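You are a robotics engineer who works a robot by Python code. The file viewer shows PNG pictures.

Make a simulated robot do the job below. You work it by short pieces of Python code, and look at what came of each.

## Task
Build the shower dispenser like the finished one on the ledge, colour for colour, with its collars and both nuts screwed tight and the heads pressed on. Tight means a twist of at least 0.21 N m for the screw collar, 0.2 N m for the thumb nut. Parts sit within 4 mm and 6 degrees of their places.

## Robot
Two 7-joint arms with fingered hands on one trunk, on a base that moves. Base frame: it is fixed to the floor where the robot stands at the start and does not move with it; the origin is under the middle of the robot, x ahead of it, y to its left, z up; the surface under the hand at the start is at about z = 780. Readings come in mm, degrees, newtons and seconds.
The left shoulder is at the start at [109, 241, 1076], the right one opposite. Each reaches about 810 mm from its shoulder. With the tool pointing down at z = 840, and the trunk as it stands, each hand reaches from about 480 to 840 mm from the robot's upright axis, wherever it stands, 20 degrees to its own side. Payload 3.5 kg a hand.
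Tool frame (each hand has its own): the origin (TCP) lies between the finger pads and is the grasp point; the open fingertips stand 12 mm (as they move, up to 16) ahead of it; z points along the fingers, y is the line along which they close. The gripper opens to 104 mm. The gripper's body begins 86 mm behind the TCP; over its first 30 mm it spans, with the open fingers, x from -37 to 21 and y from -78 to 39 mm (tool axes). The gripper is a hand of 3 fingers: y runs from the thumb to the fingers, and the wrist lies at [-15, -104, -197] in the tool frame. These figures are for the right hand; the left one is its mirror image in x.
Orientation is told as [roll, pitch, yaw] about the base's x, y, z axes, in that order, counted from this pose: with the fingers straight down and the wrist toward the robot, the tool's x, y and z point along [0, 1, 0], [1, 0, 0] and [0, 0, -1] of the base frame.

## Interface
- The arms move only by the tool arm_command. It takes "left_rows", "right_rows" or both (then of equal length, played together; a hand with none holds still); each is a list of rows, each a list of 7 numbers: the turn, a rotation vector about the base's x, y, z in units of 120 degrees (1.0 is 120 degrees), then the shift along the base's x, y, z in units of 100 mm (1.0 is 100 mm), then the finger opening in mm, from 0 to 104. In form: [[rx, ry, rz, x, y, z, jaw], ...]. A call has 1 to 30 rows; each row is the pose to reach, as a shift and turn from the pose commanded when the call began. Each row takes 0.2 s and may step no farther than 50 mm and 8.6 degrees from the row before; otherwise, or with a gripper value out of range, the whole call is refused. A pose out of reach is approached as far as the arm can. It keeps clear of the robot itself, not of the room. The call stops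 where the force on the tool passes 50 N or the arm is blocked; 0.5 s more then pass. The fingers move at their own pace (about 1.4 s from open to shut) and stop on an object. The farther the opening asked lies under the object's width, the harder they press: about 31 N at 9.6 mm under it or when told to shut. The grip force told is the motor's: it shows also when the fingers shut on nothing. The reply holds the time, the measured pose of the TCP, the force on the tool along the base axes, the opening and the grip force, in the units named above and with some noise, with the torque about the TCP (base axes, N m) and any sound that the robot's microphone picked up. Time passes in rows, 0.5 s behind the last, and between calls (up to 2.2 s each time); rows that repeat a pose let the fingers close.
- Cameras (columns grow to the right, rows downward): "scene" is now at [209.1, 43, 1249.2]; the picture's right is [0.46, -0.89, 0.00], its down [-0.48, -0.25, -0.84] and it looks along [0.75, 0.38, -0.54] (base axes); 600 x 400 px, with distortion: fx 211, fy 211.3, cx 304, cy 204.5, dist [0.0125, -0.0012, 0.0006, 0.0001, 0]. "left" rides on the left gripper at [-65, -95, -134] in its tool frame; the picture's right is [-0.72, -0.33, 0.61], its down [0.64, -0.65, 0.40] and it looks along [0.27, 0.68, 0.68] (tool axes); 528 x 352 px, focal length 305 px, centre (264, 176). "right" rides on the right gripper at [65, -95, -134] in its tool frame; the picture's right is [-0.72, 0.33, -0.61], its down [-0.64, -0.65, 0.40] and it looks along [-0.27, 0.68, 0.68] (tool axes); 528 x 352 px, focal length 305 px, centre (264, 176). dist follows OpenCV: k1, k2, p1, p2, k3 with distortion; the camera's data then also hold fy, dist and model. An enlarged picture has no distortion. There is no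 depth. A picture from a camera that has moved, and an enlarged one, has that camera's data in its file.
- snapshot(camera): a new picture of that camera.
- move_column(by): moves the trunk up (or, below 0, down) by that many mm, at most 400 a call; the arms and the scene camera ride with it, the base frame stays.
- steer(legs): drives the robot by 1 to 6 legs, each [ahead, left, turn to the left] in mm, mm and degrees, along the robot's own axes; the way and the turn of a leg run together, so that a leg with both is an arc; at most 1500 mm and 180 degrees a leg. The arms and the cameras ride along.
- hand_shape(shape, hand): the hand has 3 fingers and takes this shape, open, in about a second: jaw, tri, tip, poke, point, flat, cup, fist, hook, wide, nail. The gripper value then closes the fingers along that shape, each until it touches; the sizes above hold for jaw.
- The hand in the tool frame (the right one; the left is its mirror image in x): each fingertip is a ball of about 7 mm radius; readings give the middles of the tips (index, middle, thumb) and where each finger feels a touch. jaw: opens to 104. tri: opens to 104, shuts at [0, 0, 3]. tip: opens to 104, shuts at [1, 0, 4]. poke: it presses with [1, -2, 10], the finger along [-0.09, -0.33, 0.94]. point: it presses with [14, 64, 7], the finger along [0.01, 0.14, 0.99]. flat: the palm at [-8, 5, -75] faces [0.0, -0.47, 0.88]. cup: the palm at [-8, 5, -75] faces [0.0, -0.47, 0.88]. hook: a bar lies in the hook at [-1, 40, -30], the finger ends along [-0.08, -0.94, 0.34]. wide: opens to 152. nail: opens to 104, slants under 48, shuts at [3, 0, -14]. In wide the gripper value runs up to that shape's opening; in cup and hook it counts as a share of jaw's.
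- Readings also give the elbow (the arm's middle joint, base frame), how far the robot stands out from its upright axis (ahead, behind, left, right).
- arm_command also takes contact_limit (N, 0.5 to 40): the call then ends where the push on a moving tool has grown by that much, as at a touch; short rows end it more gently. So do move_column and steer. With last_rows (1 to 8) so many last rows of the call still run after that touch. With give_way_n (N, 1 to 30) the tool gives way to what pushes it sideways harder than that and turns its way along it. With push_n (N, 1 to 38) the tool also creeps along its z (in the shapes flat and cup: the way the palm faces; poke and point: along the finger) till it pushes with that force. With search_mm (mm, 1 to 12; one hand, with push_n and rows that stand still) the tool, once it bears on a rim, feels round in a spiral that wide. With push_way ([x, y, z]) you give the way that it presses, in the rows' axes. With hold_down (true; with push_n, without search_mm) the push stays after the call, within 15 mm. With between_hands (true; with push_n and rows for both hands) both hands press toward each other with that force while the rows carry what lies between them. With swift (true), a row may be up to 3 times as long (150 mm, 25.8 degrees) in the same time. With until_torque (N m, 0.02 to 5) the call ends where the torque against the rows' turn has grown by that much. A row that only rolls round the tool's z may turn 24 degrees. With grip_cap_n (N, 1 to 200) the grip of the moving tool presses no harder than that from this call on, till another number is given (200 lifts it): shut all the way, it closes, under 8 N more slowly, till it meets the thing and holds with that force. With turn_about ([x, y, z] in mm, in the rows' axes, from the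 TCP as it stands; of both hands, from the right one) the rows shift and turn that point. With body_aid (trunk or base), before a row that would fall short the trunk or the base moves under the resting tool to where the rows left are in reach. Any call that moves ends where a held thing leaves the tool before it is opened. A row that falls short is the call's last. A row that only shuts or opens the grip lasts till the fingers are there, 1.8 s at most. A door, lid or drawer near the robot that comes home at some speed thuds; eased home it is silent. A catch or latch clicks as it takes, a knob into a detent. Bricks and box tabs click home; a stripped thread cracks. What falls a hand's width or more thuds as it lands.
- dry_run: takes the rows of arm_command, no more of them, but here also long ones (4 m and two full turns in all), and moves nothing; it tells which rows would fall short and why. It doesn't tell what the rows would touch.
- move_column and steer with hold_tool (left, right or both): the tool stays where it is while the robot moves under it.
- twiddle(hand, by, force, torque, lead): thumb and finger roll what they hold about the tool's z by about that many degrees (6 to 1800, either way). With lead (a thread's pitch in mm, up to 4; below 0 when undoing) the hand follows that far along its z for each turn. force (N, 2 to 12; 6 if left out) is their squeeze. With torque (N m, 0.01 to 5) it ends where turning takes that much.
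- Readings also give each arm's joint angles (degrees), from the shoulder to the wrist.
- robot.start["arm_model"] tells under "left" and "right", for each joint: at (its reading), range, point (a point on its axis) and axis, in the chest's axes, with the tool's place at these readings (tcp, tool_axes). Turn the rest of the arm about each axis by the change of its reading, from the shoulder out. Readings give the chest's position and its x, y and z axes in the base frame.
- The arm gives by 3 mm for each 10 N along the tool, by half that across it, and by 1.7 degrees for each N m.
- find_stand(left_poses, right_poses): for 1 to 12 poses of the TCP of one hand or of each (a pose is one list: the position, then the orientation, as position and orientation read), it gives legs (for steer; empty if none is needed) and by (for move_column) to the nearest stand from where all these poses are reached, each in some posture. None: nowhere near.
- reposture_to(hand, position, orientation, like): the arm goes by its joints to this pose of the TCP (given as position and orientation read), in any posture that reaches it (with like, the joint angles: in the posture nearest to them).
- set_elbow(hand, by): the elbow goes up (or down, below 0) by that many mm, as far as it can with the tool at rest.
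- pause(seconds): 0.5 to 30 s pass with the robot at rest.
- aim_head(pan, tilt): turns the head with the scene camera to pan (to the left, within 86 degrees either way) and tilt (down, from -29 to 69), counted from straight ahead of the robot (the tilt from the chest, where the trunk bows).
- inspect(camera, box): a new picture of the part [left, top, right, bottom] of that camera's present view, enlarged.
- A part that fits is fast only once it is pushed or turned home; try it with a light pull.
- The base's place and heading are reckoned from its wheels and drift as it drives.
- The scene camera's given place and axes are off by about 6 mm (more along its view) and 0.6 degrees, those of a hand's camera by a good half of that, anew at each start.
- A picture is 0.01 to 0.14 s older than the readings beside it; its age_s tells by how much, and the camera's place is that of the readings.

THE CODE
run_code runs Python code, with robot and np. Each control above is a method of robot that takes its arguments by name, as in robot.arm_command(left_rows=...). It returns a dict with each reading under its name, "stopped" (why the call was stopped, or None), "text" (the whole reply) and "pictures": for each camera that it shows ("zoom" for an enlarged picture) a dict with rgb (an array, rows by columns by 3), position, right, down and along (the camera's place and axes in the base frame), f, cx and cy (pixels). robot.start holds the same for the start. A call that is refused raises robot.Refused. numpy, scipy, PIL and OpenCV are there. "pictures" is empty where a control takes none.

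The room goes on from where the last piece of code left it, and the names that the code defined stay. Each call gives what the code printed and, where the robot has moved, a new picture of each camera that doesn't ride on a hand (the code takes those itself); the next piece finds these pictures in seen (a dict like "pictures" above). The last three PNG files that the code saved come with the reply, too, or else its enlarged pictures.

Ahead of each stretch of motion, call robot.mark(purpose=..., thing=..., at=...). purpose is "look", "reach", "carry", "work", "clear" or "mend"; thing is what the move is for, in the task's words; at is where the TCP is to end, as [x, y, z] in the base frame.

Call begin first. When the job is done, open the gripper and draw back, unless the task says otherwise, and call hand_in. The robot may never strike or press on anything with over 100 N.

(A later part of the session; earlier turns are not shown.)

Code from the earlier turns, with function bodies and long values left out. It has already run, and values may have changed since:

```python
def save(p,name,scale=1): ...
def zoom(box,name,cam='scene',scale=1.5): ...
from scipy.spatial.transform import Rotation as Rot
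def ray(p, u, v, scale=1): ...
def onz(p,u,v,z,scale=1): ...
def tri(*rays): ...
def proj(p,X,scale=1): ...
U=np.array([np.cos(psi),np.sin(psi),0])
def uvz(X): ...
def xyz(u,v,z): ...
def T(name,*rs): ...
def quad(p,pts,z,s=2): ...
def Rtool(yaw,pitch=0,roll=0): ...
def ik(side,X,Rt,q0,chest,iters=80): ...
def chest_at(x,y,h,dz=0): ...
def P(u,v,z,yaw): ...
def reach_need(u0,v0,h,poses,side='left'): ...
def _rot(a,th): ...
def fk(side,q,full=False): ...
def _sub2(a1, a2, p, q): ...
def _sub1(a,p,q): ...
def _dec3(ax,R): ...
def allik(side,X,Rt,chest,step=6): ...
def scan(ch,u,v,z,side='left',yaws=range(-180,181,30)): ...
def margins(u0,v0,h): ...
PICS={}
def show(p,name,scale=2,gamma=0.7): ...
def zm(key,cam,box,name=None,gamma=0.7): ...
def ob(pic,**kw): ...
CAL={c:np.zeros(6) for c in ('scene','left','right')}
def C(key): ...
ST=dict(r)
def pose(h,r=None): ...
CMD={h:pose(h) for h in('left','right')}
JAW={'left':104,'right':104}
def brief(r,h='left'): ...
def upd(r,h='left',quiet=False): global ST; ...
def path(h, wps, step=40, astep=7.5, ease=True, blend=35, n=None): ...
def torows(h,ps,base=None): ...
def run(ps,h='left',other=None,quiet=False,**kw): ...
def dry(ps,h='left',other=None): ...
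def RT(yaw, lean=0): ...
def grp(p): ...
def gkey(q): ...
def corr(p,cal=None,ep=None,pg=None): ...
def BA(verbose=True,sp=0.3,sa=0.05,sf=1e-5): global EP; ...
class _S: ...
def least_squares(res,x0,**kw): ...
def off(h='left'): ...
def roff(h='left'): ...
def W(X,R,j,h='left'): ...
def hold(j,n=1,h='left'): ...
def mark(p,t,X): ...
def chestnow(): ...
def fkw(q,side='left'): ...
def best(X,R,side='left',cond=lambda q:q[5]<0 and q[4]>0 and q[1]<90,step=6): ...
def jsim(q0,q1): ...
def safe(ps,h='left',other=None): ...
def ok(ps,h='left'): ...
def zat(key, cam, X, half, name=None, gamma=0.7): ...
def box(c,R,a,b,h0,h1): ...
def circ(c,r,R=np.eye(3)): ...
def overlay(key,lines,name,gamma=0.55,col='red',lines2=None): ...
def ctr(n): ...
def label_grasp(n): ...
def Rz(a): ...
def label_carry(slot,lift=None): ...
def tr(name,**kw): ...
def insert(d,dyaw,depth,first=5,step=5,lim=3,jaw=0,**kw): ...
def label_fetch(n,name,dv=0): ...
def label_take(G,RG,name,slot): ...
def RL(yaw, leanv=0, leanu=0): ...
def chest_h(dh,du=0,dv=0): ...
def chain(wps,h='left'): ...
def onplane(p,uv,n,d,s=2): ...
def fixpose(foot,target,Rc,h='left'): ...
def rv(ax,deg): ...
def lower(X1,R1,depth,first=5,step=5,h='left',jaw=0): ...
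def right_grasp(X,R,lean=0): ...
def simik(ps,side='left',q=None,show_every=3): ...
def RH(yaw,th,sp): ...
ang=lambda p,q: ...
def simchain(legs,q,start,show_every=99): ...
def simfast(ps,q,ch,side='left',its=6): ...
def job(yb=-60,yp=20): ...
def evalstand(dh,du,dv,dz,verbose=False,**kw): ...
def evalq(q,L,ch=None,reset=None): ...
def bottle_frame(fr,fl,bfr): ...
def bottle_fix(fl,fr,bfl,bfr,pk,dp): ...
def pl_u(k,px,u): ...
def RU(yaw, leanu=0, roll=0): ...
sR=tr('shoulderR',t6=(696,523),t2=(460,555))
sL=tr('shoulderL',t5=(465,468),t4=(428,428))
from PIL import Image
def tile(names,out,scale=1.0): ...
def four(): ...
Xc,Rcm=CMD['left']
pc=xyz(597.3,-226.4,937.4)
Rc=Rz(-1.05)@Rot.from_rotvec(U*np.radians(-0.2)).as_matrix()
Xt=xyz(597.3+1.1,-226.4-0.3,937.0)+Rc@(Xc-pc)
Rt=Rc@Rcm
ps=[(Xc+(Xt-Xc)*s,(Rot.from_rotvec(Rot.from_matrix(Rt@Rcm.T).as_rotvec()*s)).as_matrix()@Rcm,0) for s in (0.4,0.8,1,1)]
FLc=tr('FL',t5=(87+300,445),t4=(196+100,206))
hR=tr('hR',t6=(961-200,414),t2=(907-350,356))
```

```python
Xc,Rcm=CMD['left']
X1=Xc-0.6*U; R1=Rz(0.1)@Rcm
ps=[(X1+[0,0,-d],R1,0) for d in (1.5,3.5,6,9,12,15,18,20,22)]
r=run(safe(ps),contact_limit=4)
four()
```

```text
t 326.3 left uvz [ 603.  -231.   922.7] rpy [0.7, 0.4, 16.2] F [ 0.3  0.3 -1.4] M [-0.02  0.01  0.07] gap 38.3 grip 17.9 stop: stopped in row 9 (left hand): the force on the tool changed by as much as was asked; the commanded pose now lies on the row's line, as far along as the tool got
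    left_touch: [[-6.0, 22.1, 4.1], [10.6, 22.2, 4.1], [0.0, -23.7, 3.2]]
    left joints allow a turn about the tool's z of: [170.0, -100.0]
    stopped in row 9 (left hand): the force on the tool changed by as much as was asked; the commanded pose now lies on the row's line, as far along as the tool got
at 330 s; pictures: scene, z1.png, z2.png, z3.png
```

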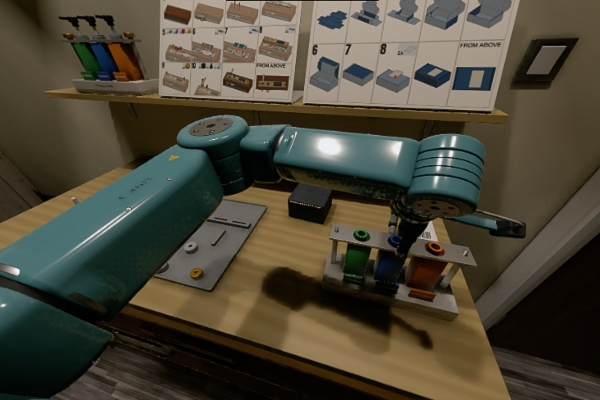

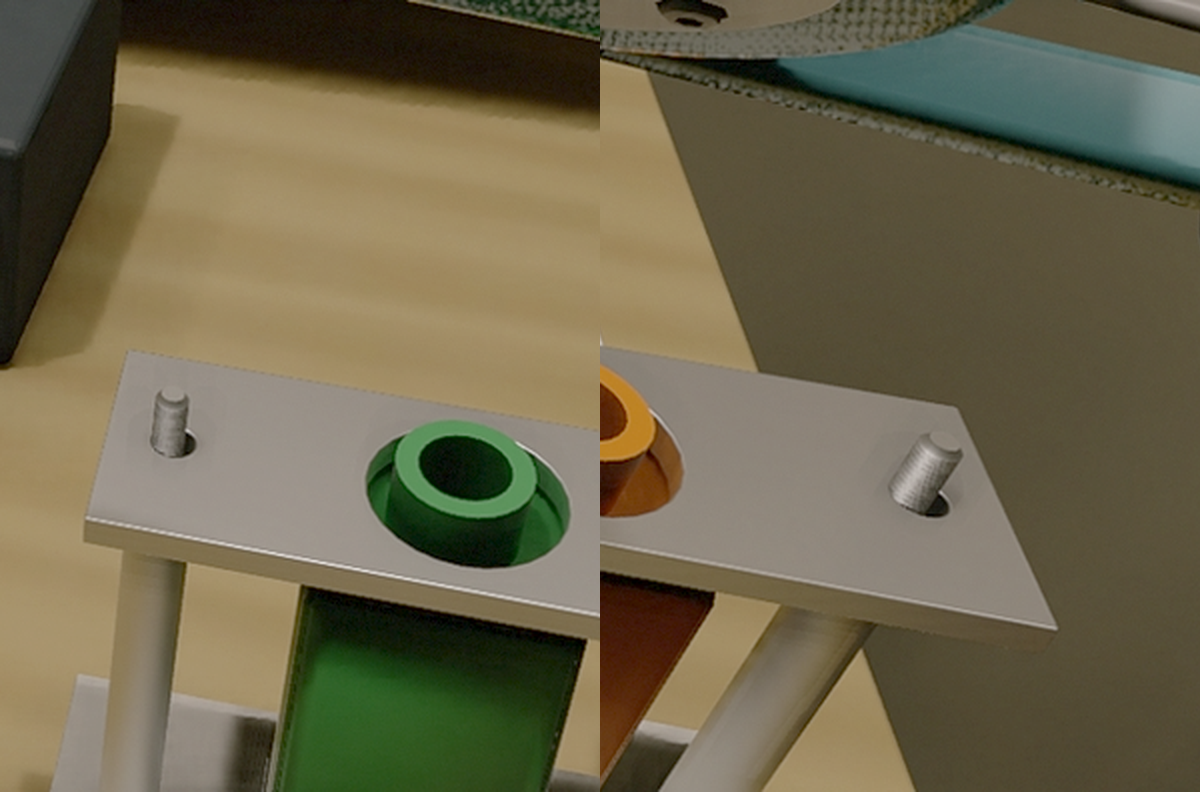

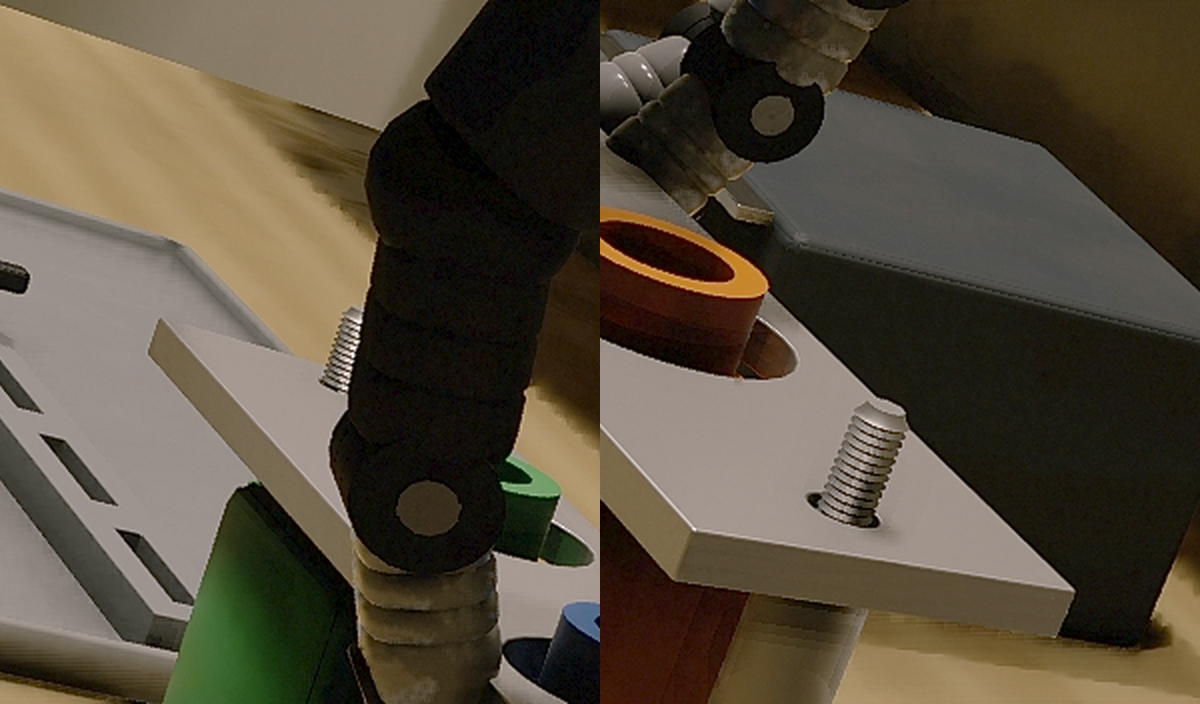

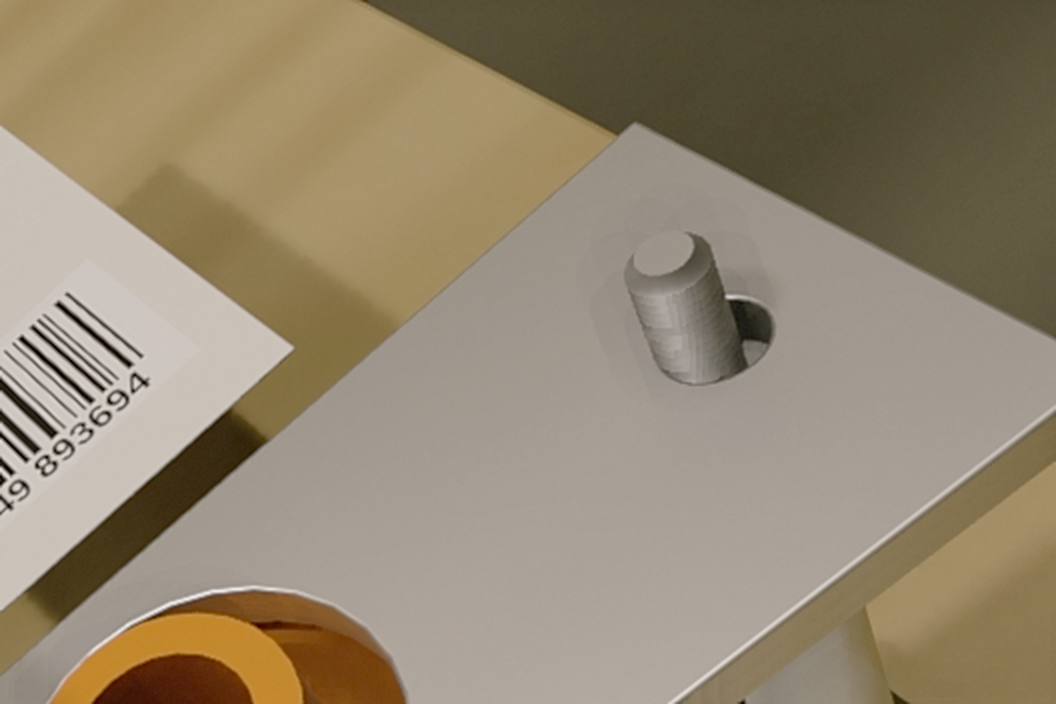

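```python
Xc,Rcm=CMD['left']
mark('clear','top plate',xyz(603,-228,965))
r=run(safe([(Xc,Rcm,56),(Xc+[0,0,1],Rcm,58)]),quiet=True)
RN1=RT(70)
mark('reach','thumb nut',xyz(652.5,346.8,797.5))
ps=path('left',[(xyz(603,-229,968),RT(0),58),(xyz(625,30,965),RT(20),58),(xyz(650,335,885),RT(66),58),(xyz(652.5,346.8,838),RN1,58)],step=40,blend=30)
print(len(ps)); simik(ps,show_every=4)
r=run(safe(ps))
upd(robot.hand_shape(shape='tip',hand='left')); JAW['left']=104
print(ST['left_joint angles'])
zat('t3','left',xyz(652.5,346.8,795),35,'z3.png',0.6)
zat('t','scene',xyz(652.5,346.8,795),50,'z1.png',0.6)
zat('t2','right',xyz(652.5,346.8,795),40,'z2.png',0.6)
```

```text
19
0 [113.  16. -87. 101.  62. -99.  95.] elbow [ 515.   62. 1115.] wrist [ 499. -217. 1137.] err 0
4 [ 116.   37.  -84.  116.   66. -104.   97.] elbow [ 500.  171. 1122.] wrist [ 508. -106. 1164.] err 0
8 [ 116.   62.  -84.  124.   65. -104.   92.] elbow [ 438.  282. 1104.] wrist [ 524.   21. 1157.] err 0
12 [ 112.   79.  -88.  119.   58. -101.   93.] elbow [ 370.  339. 1082.] wrist [ 554.  132. 1119.] err 0
16 [107.  86. -92. 101.  53. -93.  95.] elbow [ 338.  356. 1071.] wrist [ 595.  245. 1069.] err 0
18 [103.  85. -95.  98.  52. -89.  99.] elbow [ 343.  354. 1066.] wrist [ 602.  254. 1035.] err 0
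t 336.3 left uvz [650.8 347.7 835.2] rpy [-0.1, -0.1, 86.3] F [-0.2 -0.   0.1] M [0.02 0.03 0.  ] gap 57.9 grip 0.1 stop: None
    left joints allow a turn about the tool's z of: [150.0, -90.0]
t 337.2 left uvz [650.7 347.9 835.4] rpy [-0.1, -0.1, 86.2] F [-0.1 -1.  -0.6] M [ 0.02  0.02 -0.01] gap 98.2 grip 0.1 stop: None
[97.7, 85.3, -90.0, 98.0, 51.7, -88.8, 99.7]
at 339 s; pictures: scene, z3.png, z1.png, z2.png
```

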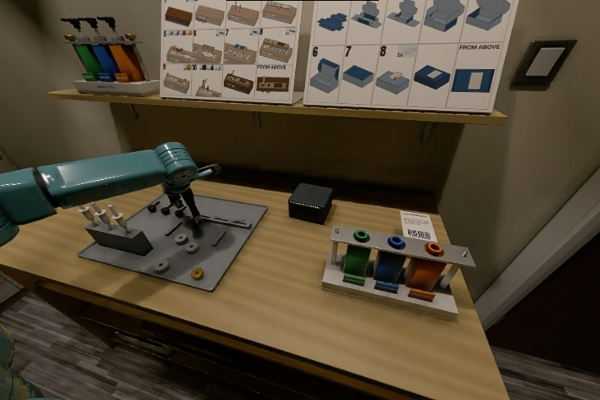

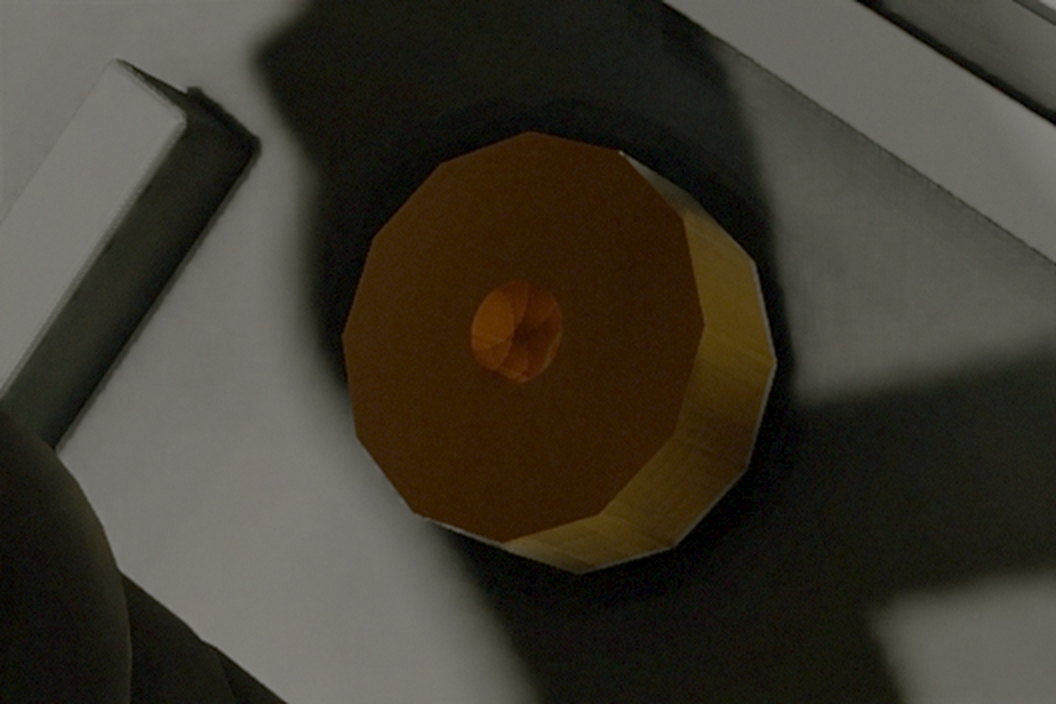

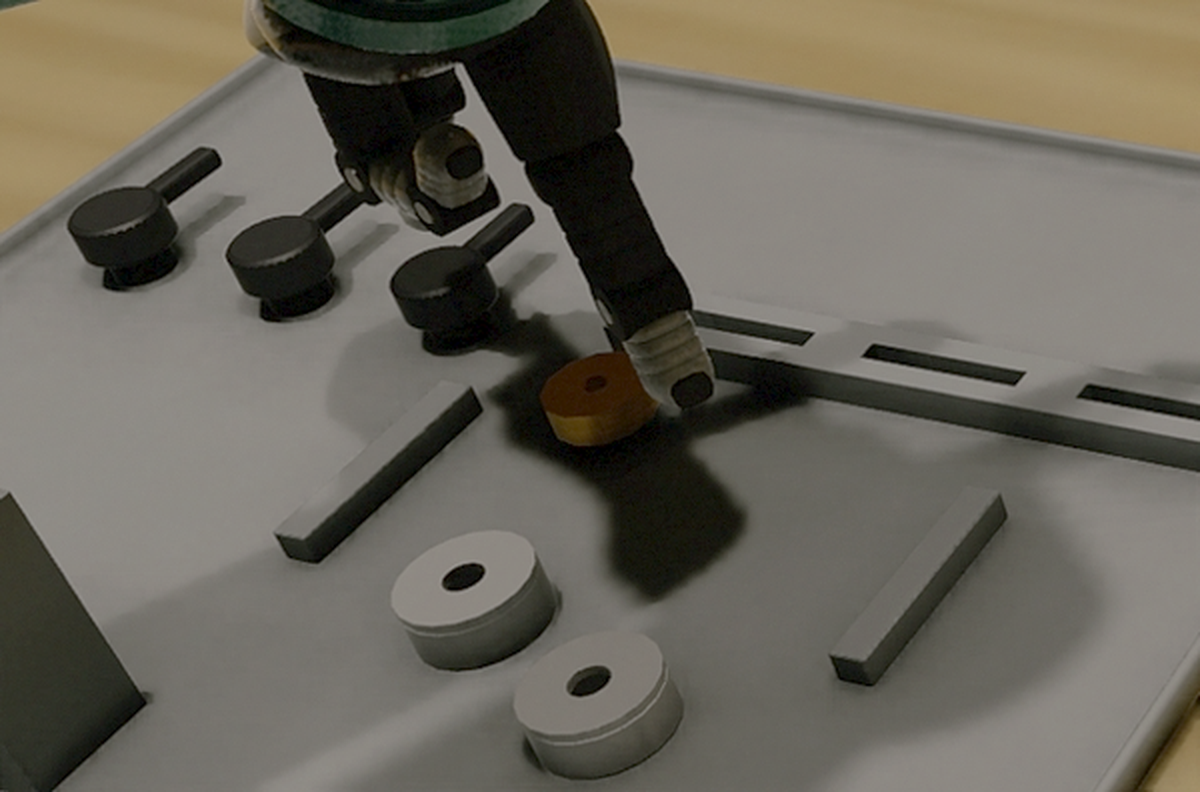

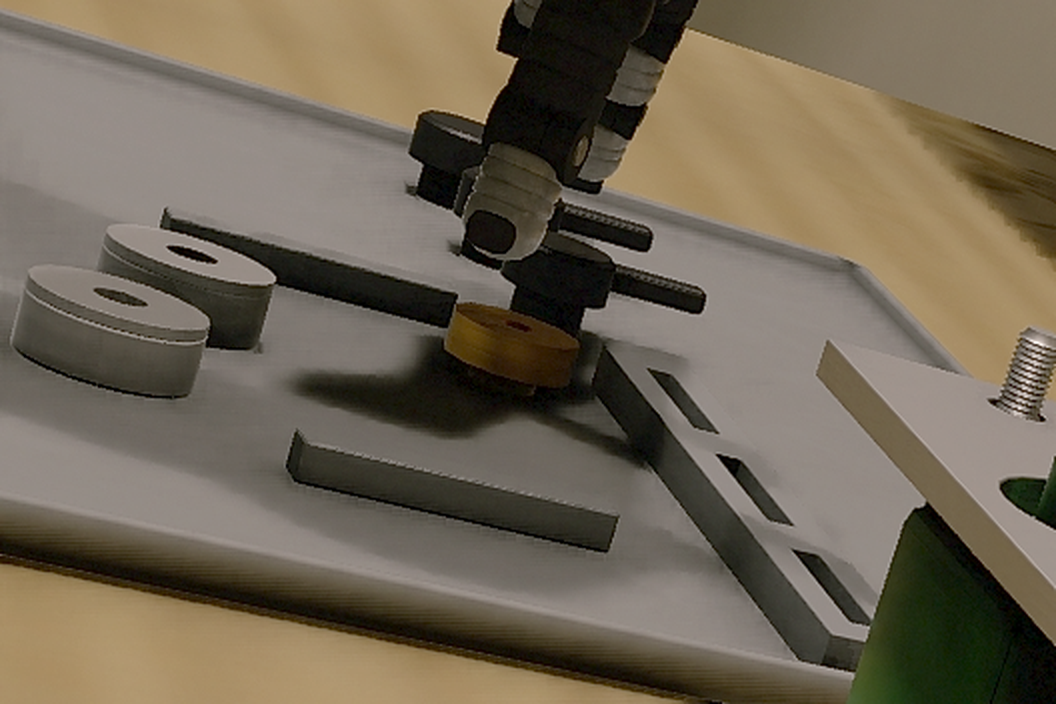

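```python
n=tr('nut',t3=(517,331),t=(595,383),t2=(518,326))
for z in (799.3,800.3):
    c=uvz(onz(C('t3'),517,331,z,2)); print(c.round(1))
vs=[(530,131),(621,152),(684,225),(704,326),(677,430),(603,512),(505,542),(416,514),(357,438),(343,337),(373,239),(441,163)]
P_=np.array([uvz(onz(C('t3'),*p,799.8,2)) for p in vs]); c=P_.mean(0); print(c, np.linalg.norm((P_-c)[:,:2],axis=1).round(1), (np.degrees(np.arctan2(*(P_-c)[:,[1,0]].T))%30).round(0))
print(uvz(onz(C('t3'),776,360,789.8,2)),uvz(onz(C('t3'),704,326,799.8,2)))
print(ST['left_fingertips'])
```

```text
nut [651.51 345.73 800.2 ] [2.3, 0.8, 3.0]
[653.7 345.7 799.3]
[653.8 345.  800.3]
[653.76 345.29 799.8 ] [13.4 13.4 13.3 13.3 13.4 13.4 13.4 13.4 13.5 13.5 13.5 13.5] [6. 6. 5. 6. 7. 7. 7. 7. 6. 6. 7. 6.]
[661.81 334.74 789.8 ] [661.53 334.54 799.8 ]
[[-0.7, 58.3, 2.5], [9.0, -4.2, -45.9], [0.0, -58.4, 1.6]]
at 339 s; pictures: none, as the robot has not moved
```

```python
RN1=RT(81); N1=xyz(653.7,345.4,798.5)+RN1@np.array([0.3,0.6,0])
mark('reach','thumb nut',N1)
ps=[(N1+[0,0,34],RT(73),70),(N1+[0,0,26],RT(78),44),(N1+[0,0,16],RN1,36),(N1+[0,0,8],RN1,36),(N1+[0,0,3],RN1,36),(N1+[0,0,1.5],RN1,36)]
r=run(safe(ps))
print(ST['left_fingertips'])
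zat('t3','left',xyz(653.7,345.4,797),30,'z3.png',0.5)
zat('t2','right',xyz(652.5,346.8,795),30,'z2.png',0.6)
def intool(X,h='left'):
    Xm,Rm=pose(h); return Rm.T@(X-Xm)
```

```text
t 340.3 left uvz [650.8 346.6 799.9] rpy [-0.2, -0.2, 97.4] F [-0.4 -0.7  0.2] M [ 0.01 -0.    0.01] gap 32.4 grip 0.0 stop: None
    left_touch: [[-1.3, 11.8, 2.9], -, [-1.2, -13.7, 2.2]]
    left joints allow a turn about the tool's z of: [160.0, -80.0]
[[-1.8, 18.0, 3.0], [8.6, -3.6, -48.6], [-0.7, -20.7, 0.9]]
at 341 s; pictures: scene, z3.png, z2.png
```

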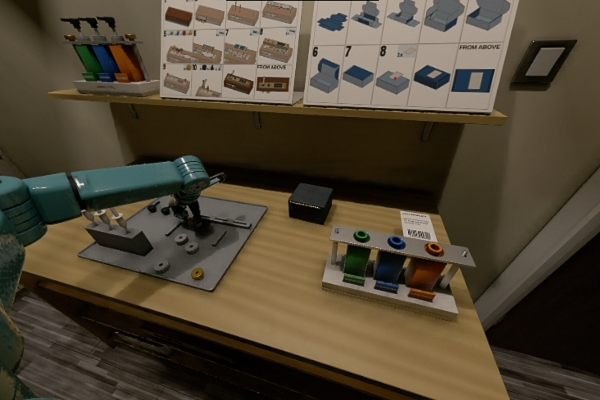

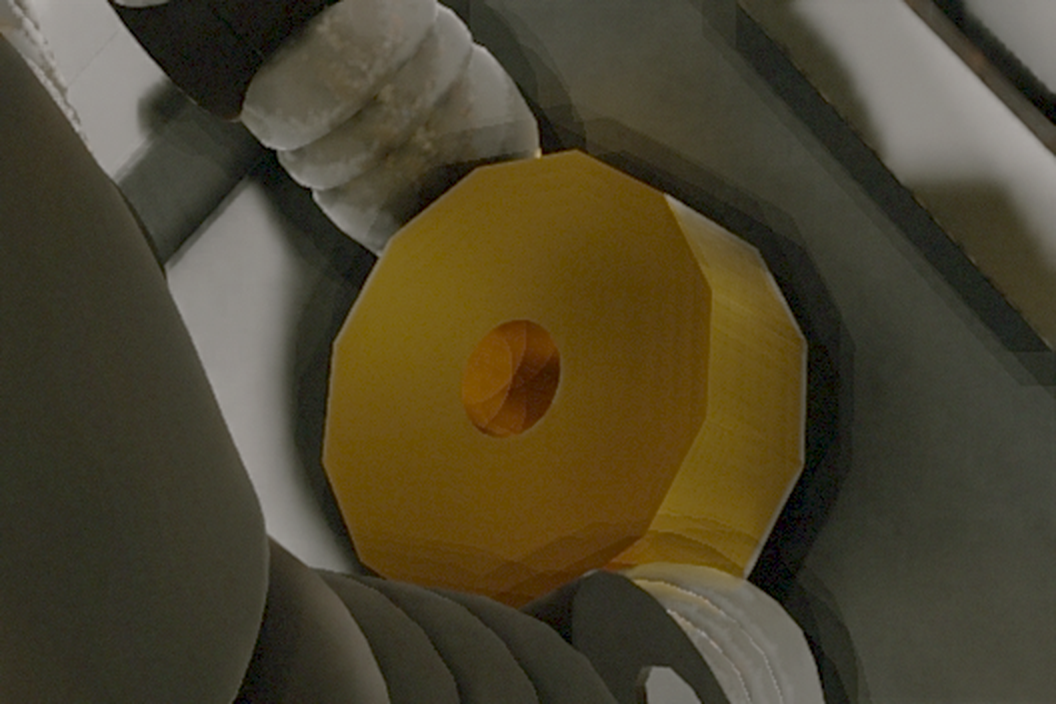

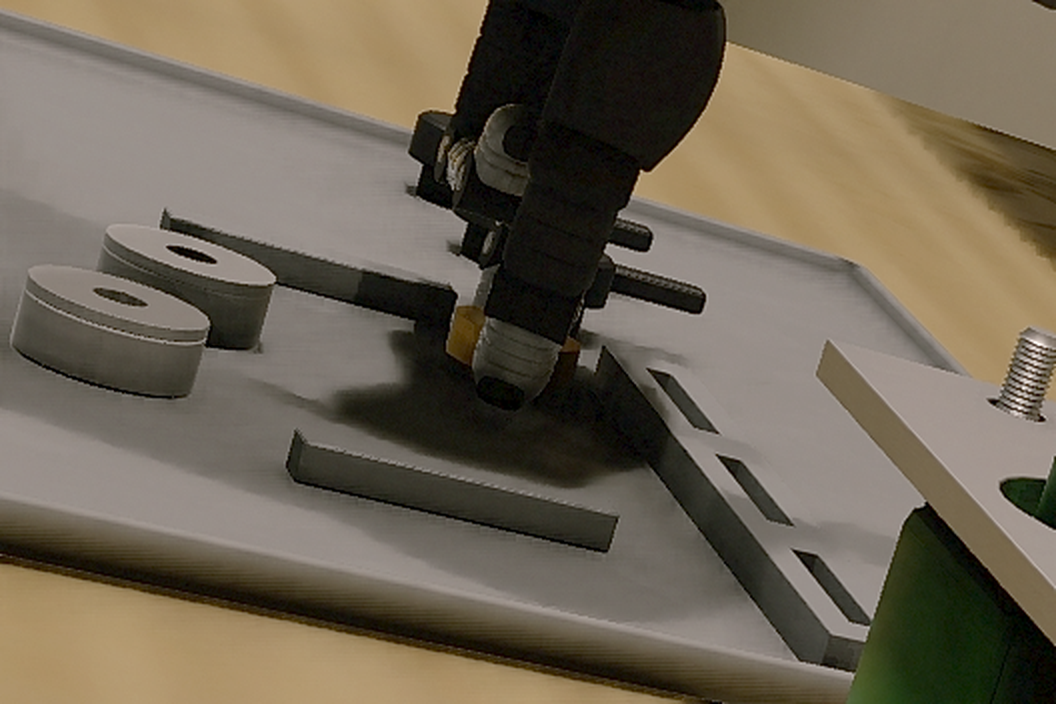

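```python
vs=[(575,150),(665,195),(711,292),(706,418),(647,535),(476,169),(393,235),(335,339),(322,459)]
P_=np.array([intool(onz(C('t3'),*p,799.8,2)) for p in vs])
def fitc(P_):
    A_=np.c_[2*P_[:,0],2*P_[:,1],np.ones(len(P_))]; s=np.linalg.lstsq(A_,(P_[:,:2]**2).sum(1),rcond=None)[0]; return s[:2],np.sqrt(s[2]+s[0]**2+s[1]**2)
print(fitc(P_), intool(onz(C('t3'),511,378,799.8,2)))
print(np.degrees(np.arctan2(*(P_[:,:2]-fitc(P_)[0])[:,[1,0]].T)).round())
```

```text
(array([-2.5, -3.2]), np.float64(13.483697166146749)) [-2.56 -3.17  0.1 ]
[ 136.  167. -164. -134. -104.  106.   77.   47.   17.]
at 341 s; pictures: none, as the robot has not moved
```

```python
from PIL import ImageDraw
def drawtips(key,name,tips,h='left',r=7):
    show(PICS[key],name,2,0.5); im=Image.open(name).convert('RGB'); d=ImageDraw.Draw(im); Xm,Rm=pose(h); c=C(key)
    for t in tips:
        Pw=Xm+Rm@np.array(t); uv=proj(c,Pw,2)[0]; rr=r*c['f']*2/((Pw-c['position'])@c['along'])
        d.ellipse([uv[0]-rr,uv[1]-rr,uv[0]+rr,uv[1]+rr],outline=(255,0,0)); d.ellipse([uv[0]-2,uv[1]-2,uv[0]+2,uv[1]+2],fill=(255,0,0))
    im.save(name)
zat('t3','left',xyz(653.7,345.4,797),50,None)
drawtips('t3','z3.png',ST['left_fingertips'])
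zat('t2','right',xyz(652.5,346.8,800),25,None); drawtips('t2','z2.png',ST['left_fingertips'])
zat('t','scene',xyz(652.5,346.8,800),25,None); drawtips('t','z1.png',ST['left_fingertips'])
print(CAL)
```

```text
{'scene': array([ 2.17, -2.61,  9.5 , -0.14, -0.64,  0.37]), 'left': array([-3.5 ,  1.3 , -4.29,  0.11,  0.26, -0.06]), 'right': array([-1.27,  2.02, -5.97,  0.57, -0.24,  0.  ])}
at 345 s; pictures: z3.png, z2.png, z1.png
```

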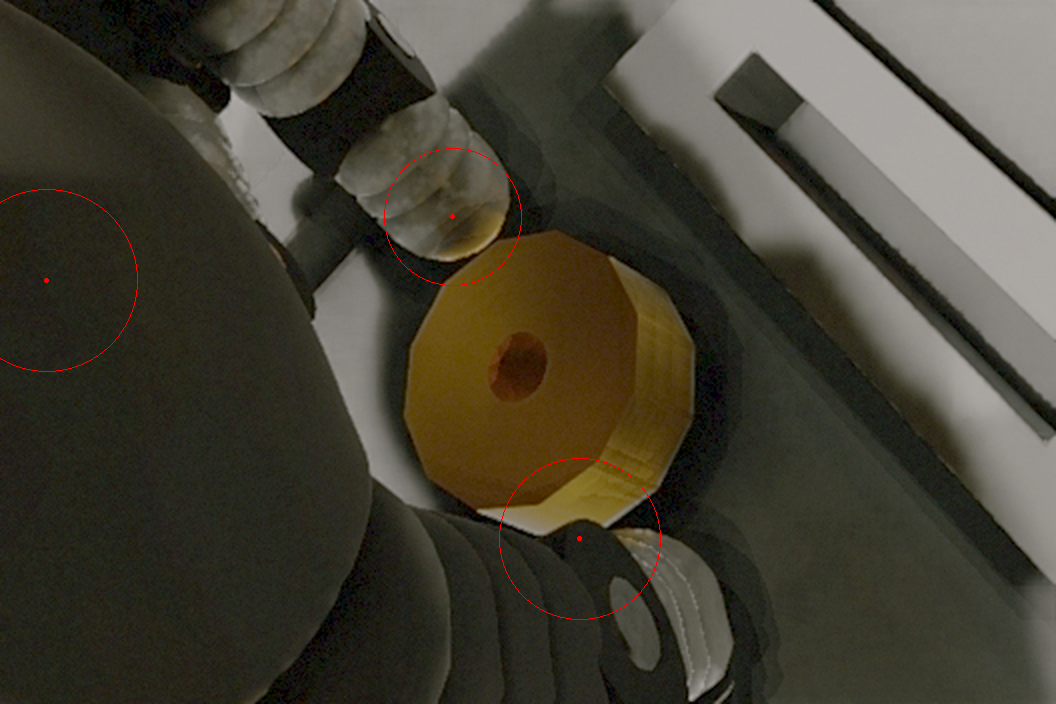

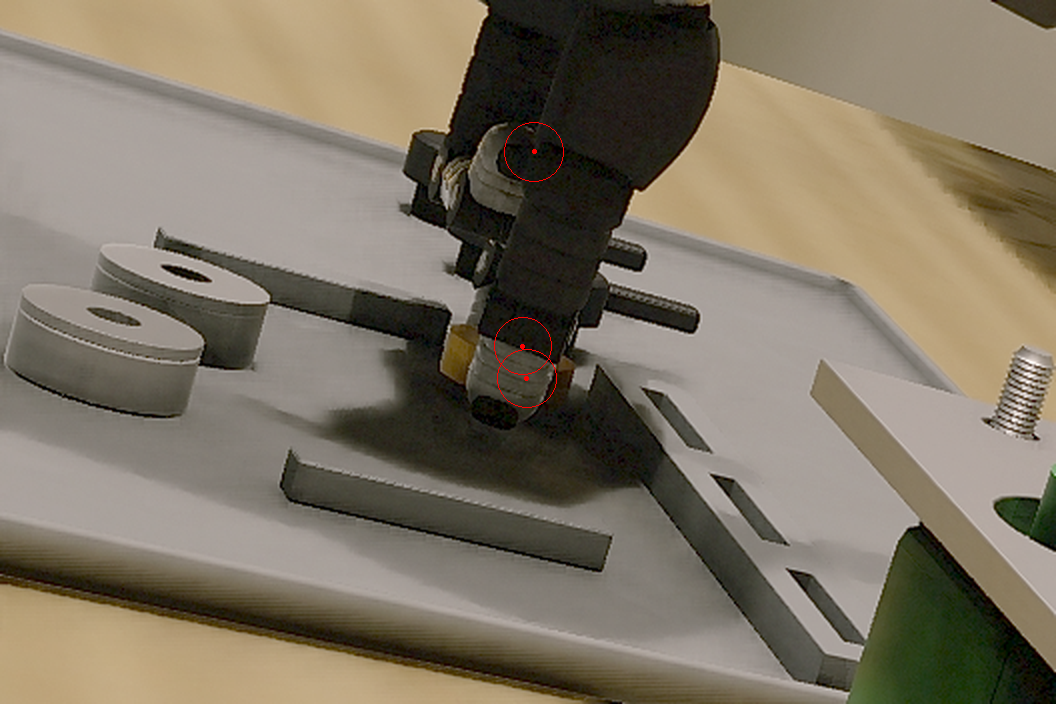

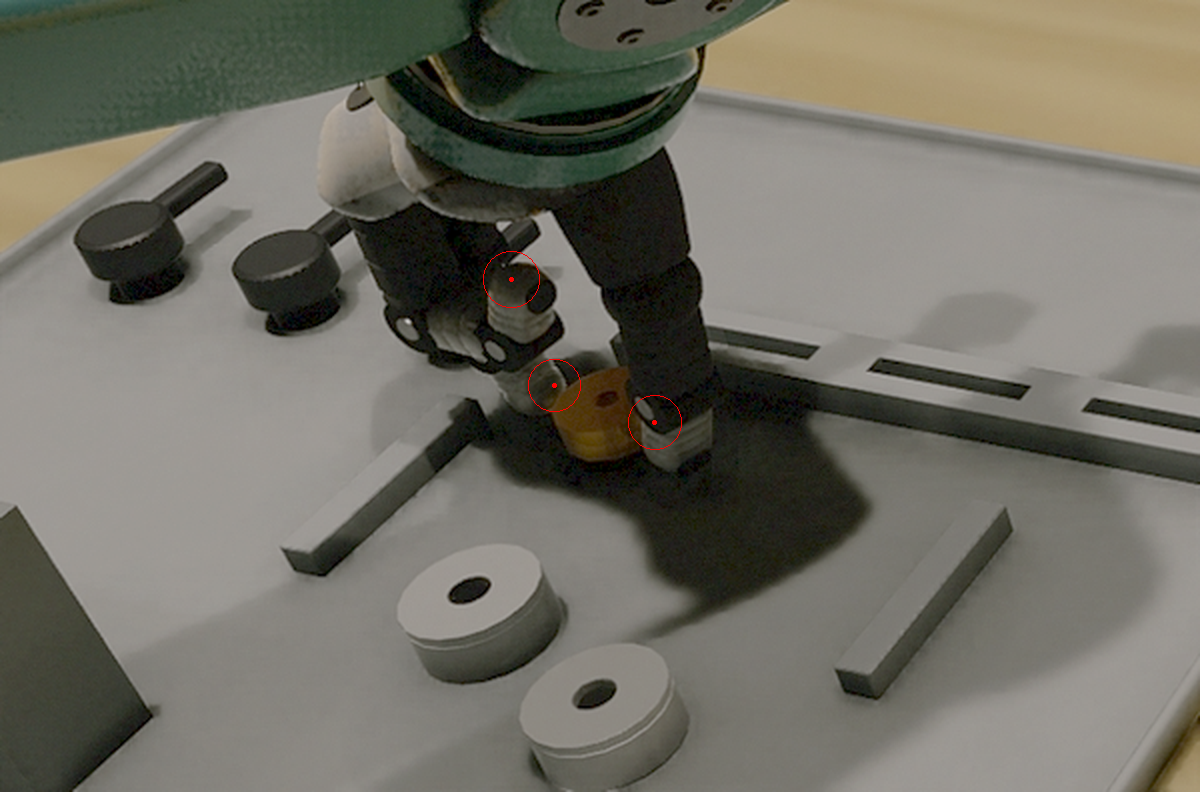

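```python
CMD['left']=(pose('left')[0],RN1)
Xc=CMD['left'][0]; X1=Xc+RN1@np.array([-0.8,0,1.5])
ps=[(X1,RN1,34)]+[(X1,RN1,0)]*1
r=run(safe(ps),grip_cap_n=10)
print(ST['left_fingertips'])
mark('carry','thumb nut',xyz(597,-108.3,946))
ps=[(X1+[0,0,d],RN1,0) for d in (3,10,20,28,31)]
r=run(safe(ps))
print(ST['left_fingertips'])
zat('t3','left',pose('left')[0],30,'z3.png',0.5)
zat('t2','right',pose('left')[0],25,'z2.png',0.6)
zat('t','scene',pose('left')[0],25,'z1.png',0.6)
```

```text
t 348.6 left uvz [652.1 346.2 799.3] rpy [-0.2, -0.2, 97.4] F [ 0.1  1.  -1.6] M [-0.03  0.04 -0.01] gap 20.5 grip 9.9 stop: None
    left_touch: [[-0.3, 12.2, 3.9], -, [0.0, -14.3, 2.8]]
    left joints allow a turn about the tool's z of: [160.0, -80.0]
[[-0.5, 16.0, 3.1], [9.0, -4.0, -51.3], [0.2, -18.9, 2.8]]
t 350.0 left uvz [654.  347.8 829.7] rpy [-0.3, -0.1, 97.4] F [-0.2 -0.3 -1.1] M [0.   0.01 0.  ] gap 20.6 grip 10.1 stop: None
    left_touch: [[0.2, 11.6, 3.9], -, [0.4, -14.0, 3.1]]
    left joints allow a turn about the tool's z of: [160.0, -80.0]
[[0.2, 17.3, 3.5], [8.8, -2.5, -57.4], [0.2, -18.9, 2.8]]
at 351 s; pictures: scene, z3.png, z2.png, z1.png
```

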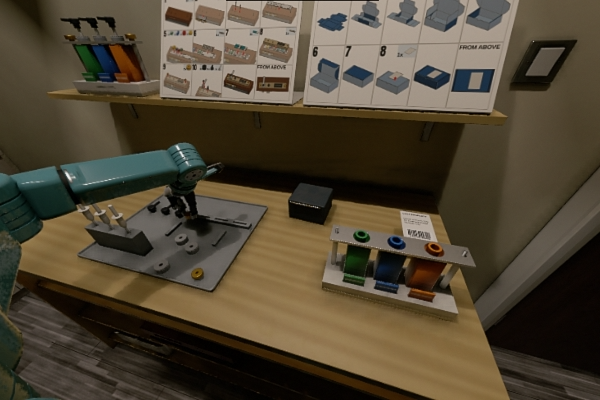

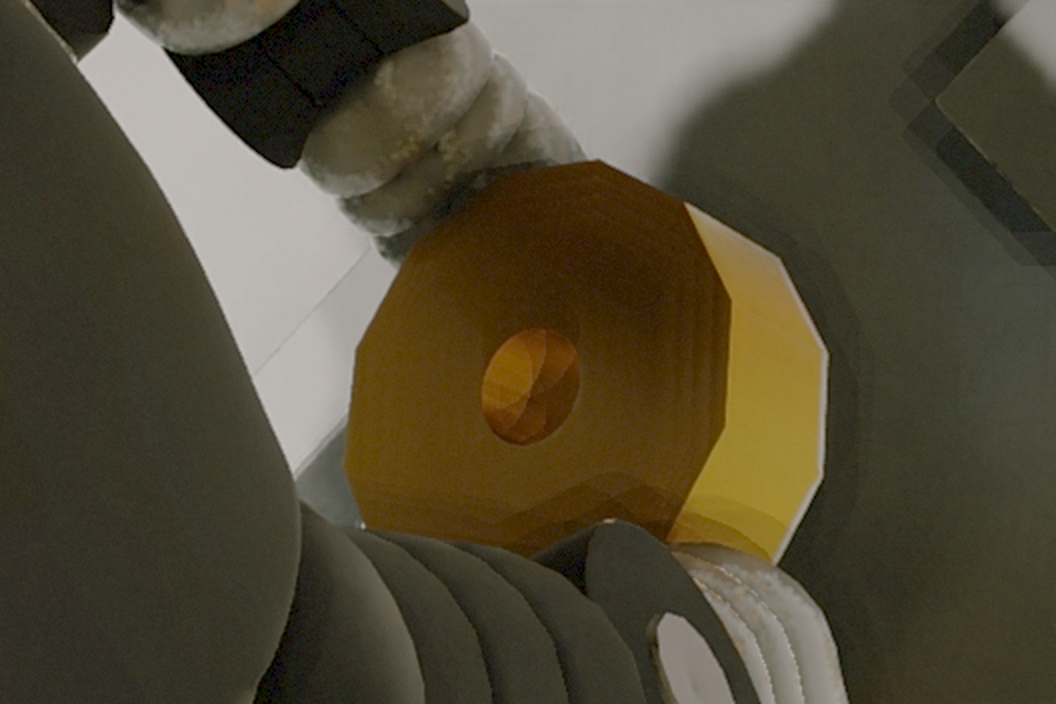

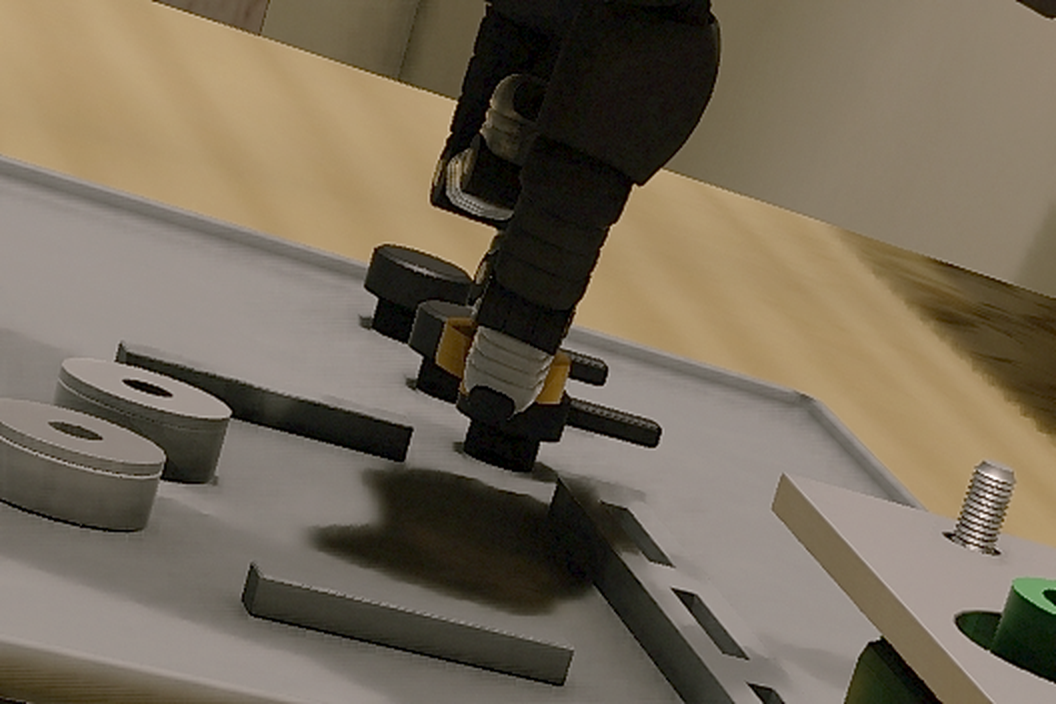

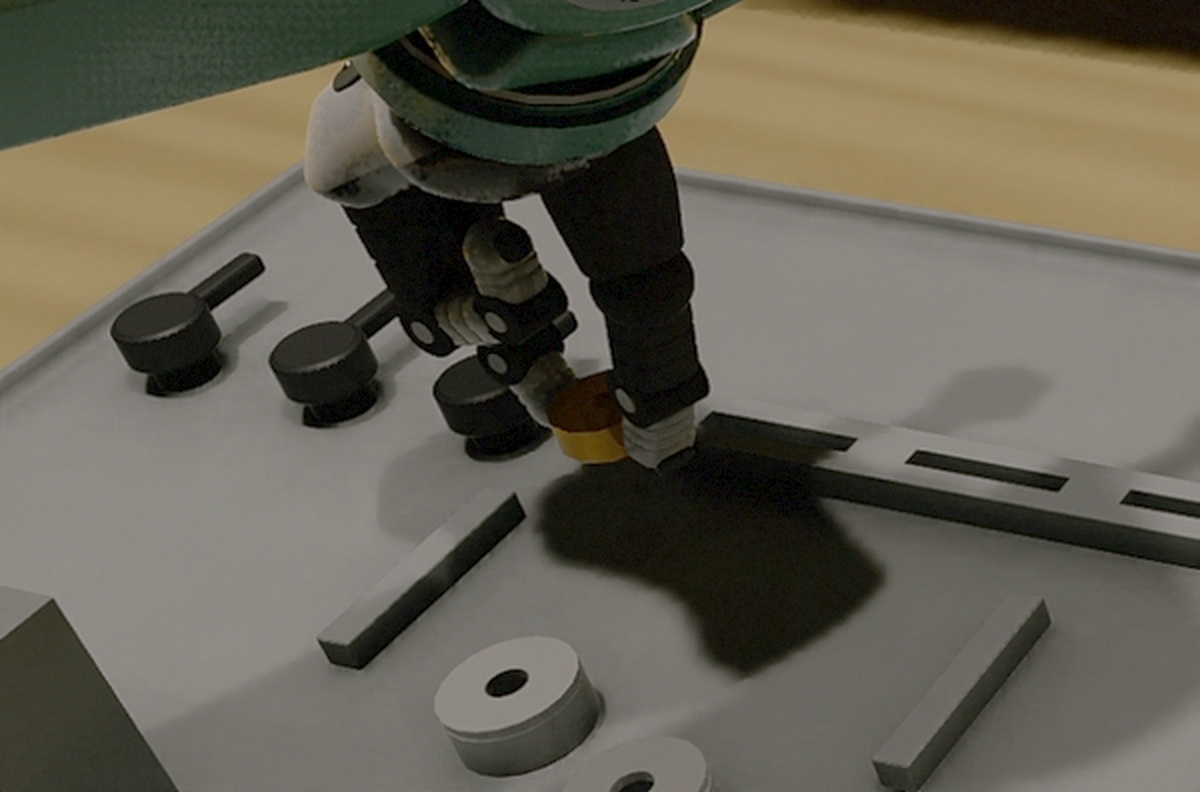

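```python
from scipy.optimize import least_squares
def fitpoly(key,vs,idx,Rr=13.45,n=12,x0=(-2,-3,0),a0=16):
    c=C(key); Xm,Rm=pose('left')
    def res(p):
        Rn=Rot.from_rotvec([p[3],p[4],0]).as_matrix(); a=p[5]+np.radians(360/n)*np.array(idx)
        Pt=np.array(p[:3])+(Rn@np.c_[Rr*np.cos(a),Rr*np.sin(a),0*a].T).T
        return (proj(c,Xm+Pt@Rm.T,2)-np.array(vs)).ravel()
    s=least_squares(res,[*x0,0,0,np.radians(a0)]); print('tool pos',s.x[:3].round(1),'tilt',np.degrees(s.x[3:5]).round(1),'ang',np.degrees(s.x[5]).round(1),'rms',np.sqrt(np.mean(s.fun**2)).round(1)); return s.x
fitpoly('t3',[(345,468),(357,349),(415,245),(498,180),(598,160),(686,204),(731,299),(725,427),(667,541)],range(9))
RNP=RT(-20)
ps=path('left',[(xyz(650,320,885),RT(70),0),(xyz(612,30,965),RT(0),0),(xyz(598,-106,966),RNP,0),(xyz(597.5,-108.3,953),RNP,0)],step=36,blend=25)
simik(ps,show_every=4)
r=run(safe(ps))
print(ST['left_fingertips'],ST['left_joint angles'])
zat('t3','left',xyz(597,-108.3,940),35,'z3.png',0.5)
zat('t2','right',xyz(597,-108.3,936),25,'z2.png',0.6)
zat('t','scene',xyz(597,-108.3,936),25,'z1.png',0.6)
```

```text
tool pos [ 0.6 -2.   0.1] tilt [-0.5  0.8] ang 16.2 rms 1.5
0 [ 97.  82. -88.  95.  53. -96. 106.] elbow [ 357.  345. 1065.] wrist [ 615.  241. 1039.] err 0
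4 [103.  83. -83. 115.  55. -99.  92.] elbow [ 349.  349. 1076.] wrist [ 562.  170. 1104.] err 0
8 [107.  76. -79. 126.  61. -96.  81.] elbow [ 381.  331. 1083.] wrist [ 521.   95. 1138.] err 0
12 [110.  61. -77. 127.  67. -92.  71.] elbow [ 440.  279. 1096.] wrist [ 505.   15. 1163.] err 0
16 [109.  47. -79. 123.  65. -87.  69.] elbow [ 484.  215. 1095.] wrist [ 504.  -58. 1150.] err 0
t 357.2 left uvz [ 597.2 -108.   952.9] rpy [0.1, 0.3, -3.5] F [-0.  -0.5 -0.4] M [-0.   -0.01  0.  ] gap 20.6 grip 9.9 stop: None
    left_touch: [[0.3, 11.8, 4.0], -, [-0.3, -14.4, 2.5]]
    left joints allow a turn about the tool's z of: [210.0, -140.0]
[[0.2, 17.3, 3.5], [9.4, -3.0, -59.7], [0.2, -18.9, 2.8]] [109.5, 46.6, -79.9, 122.7, 65.8, -87.2, 69.6]
at 358 s; pictures: scene, z3.png, z2.png, z1.png
```

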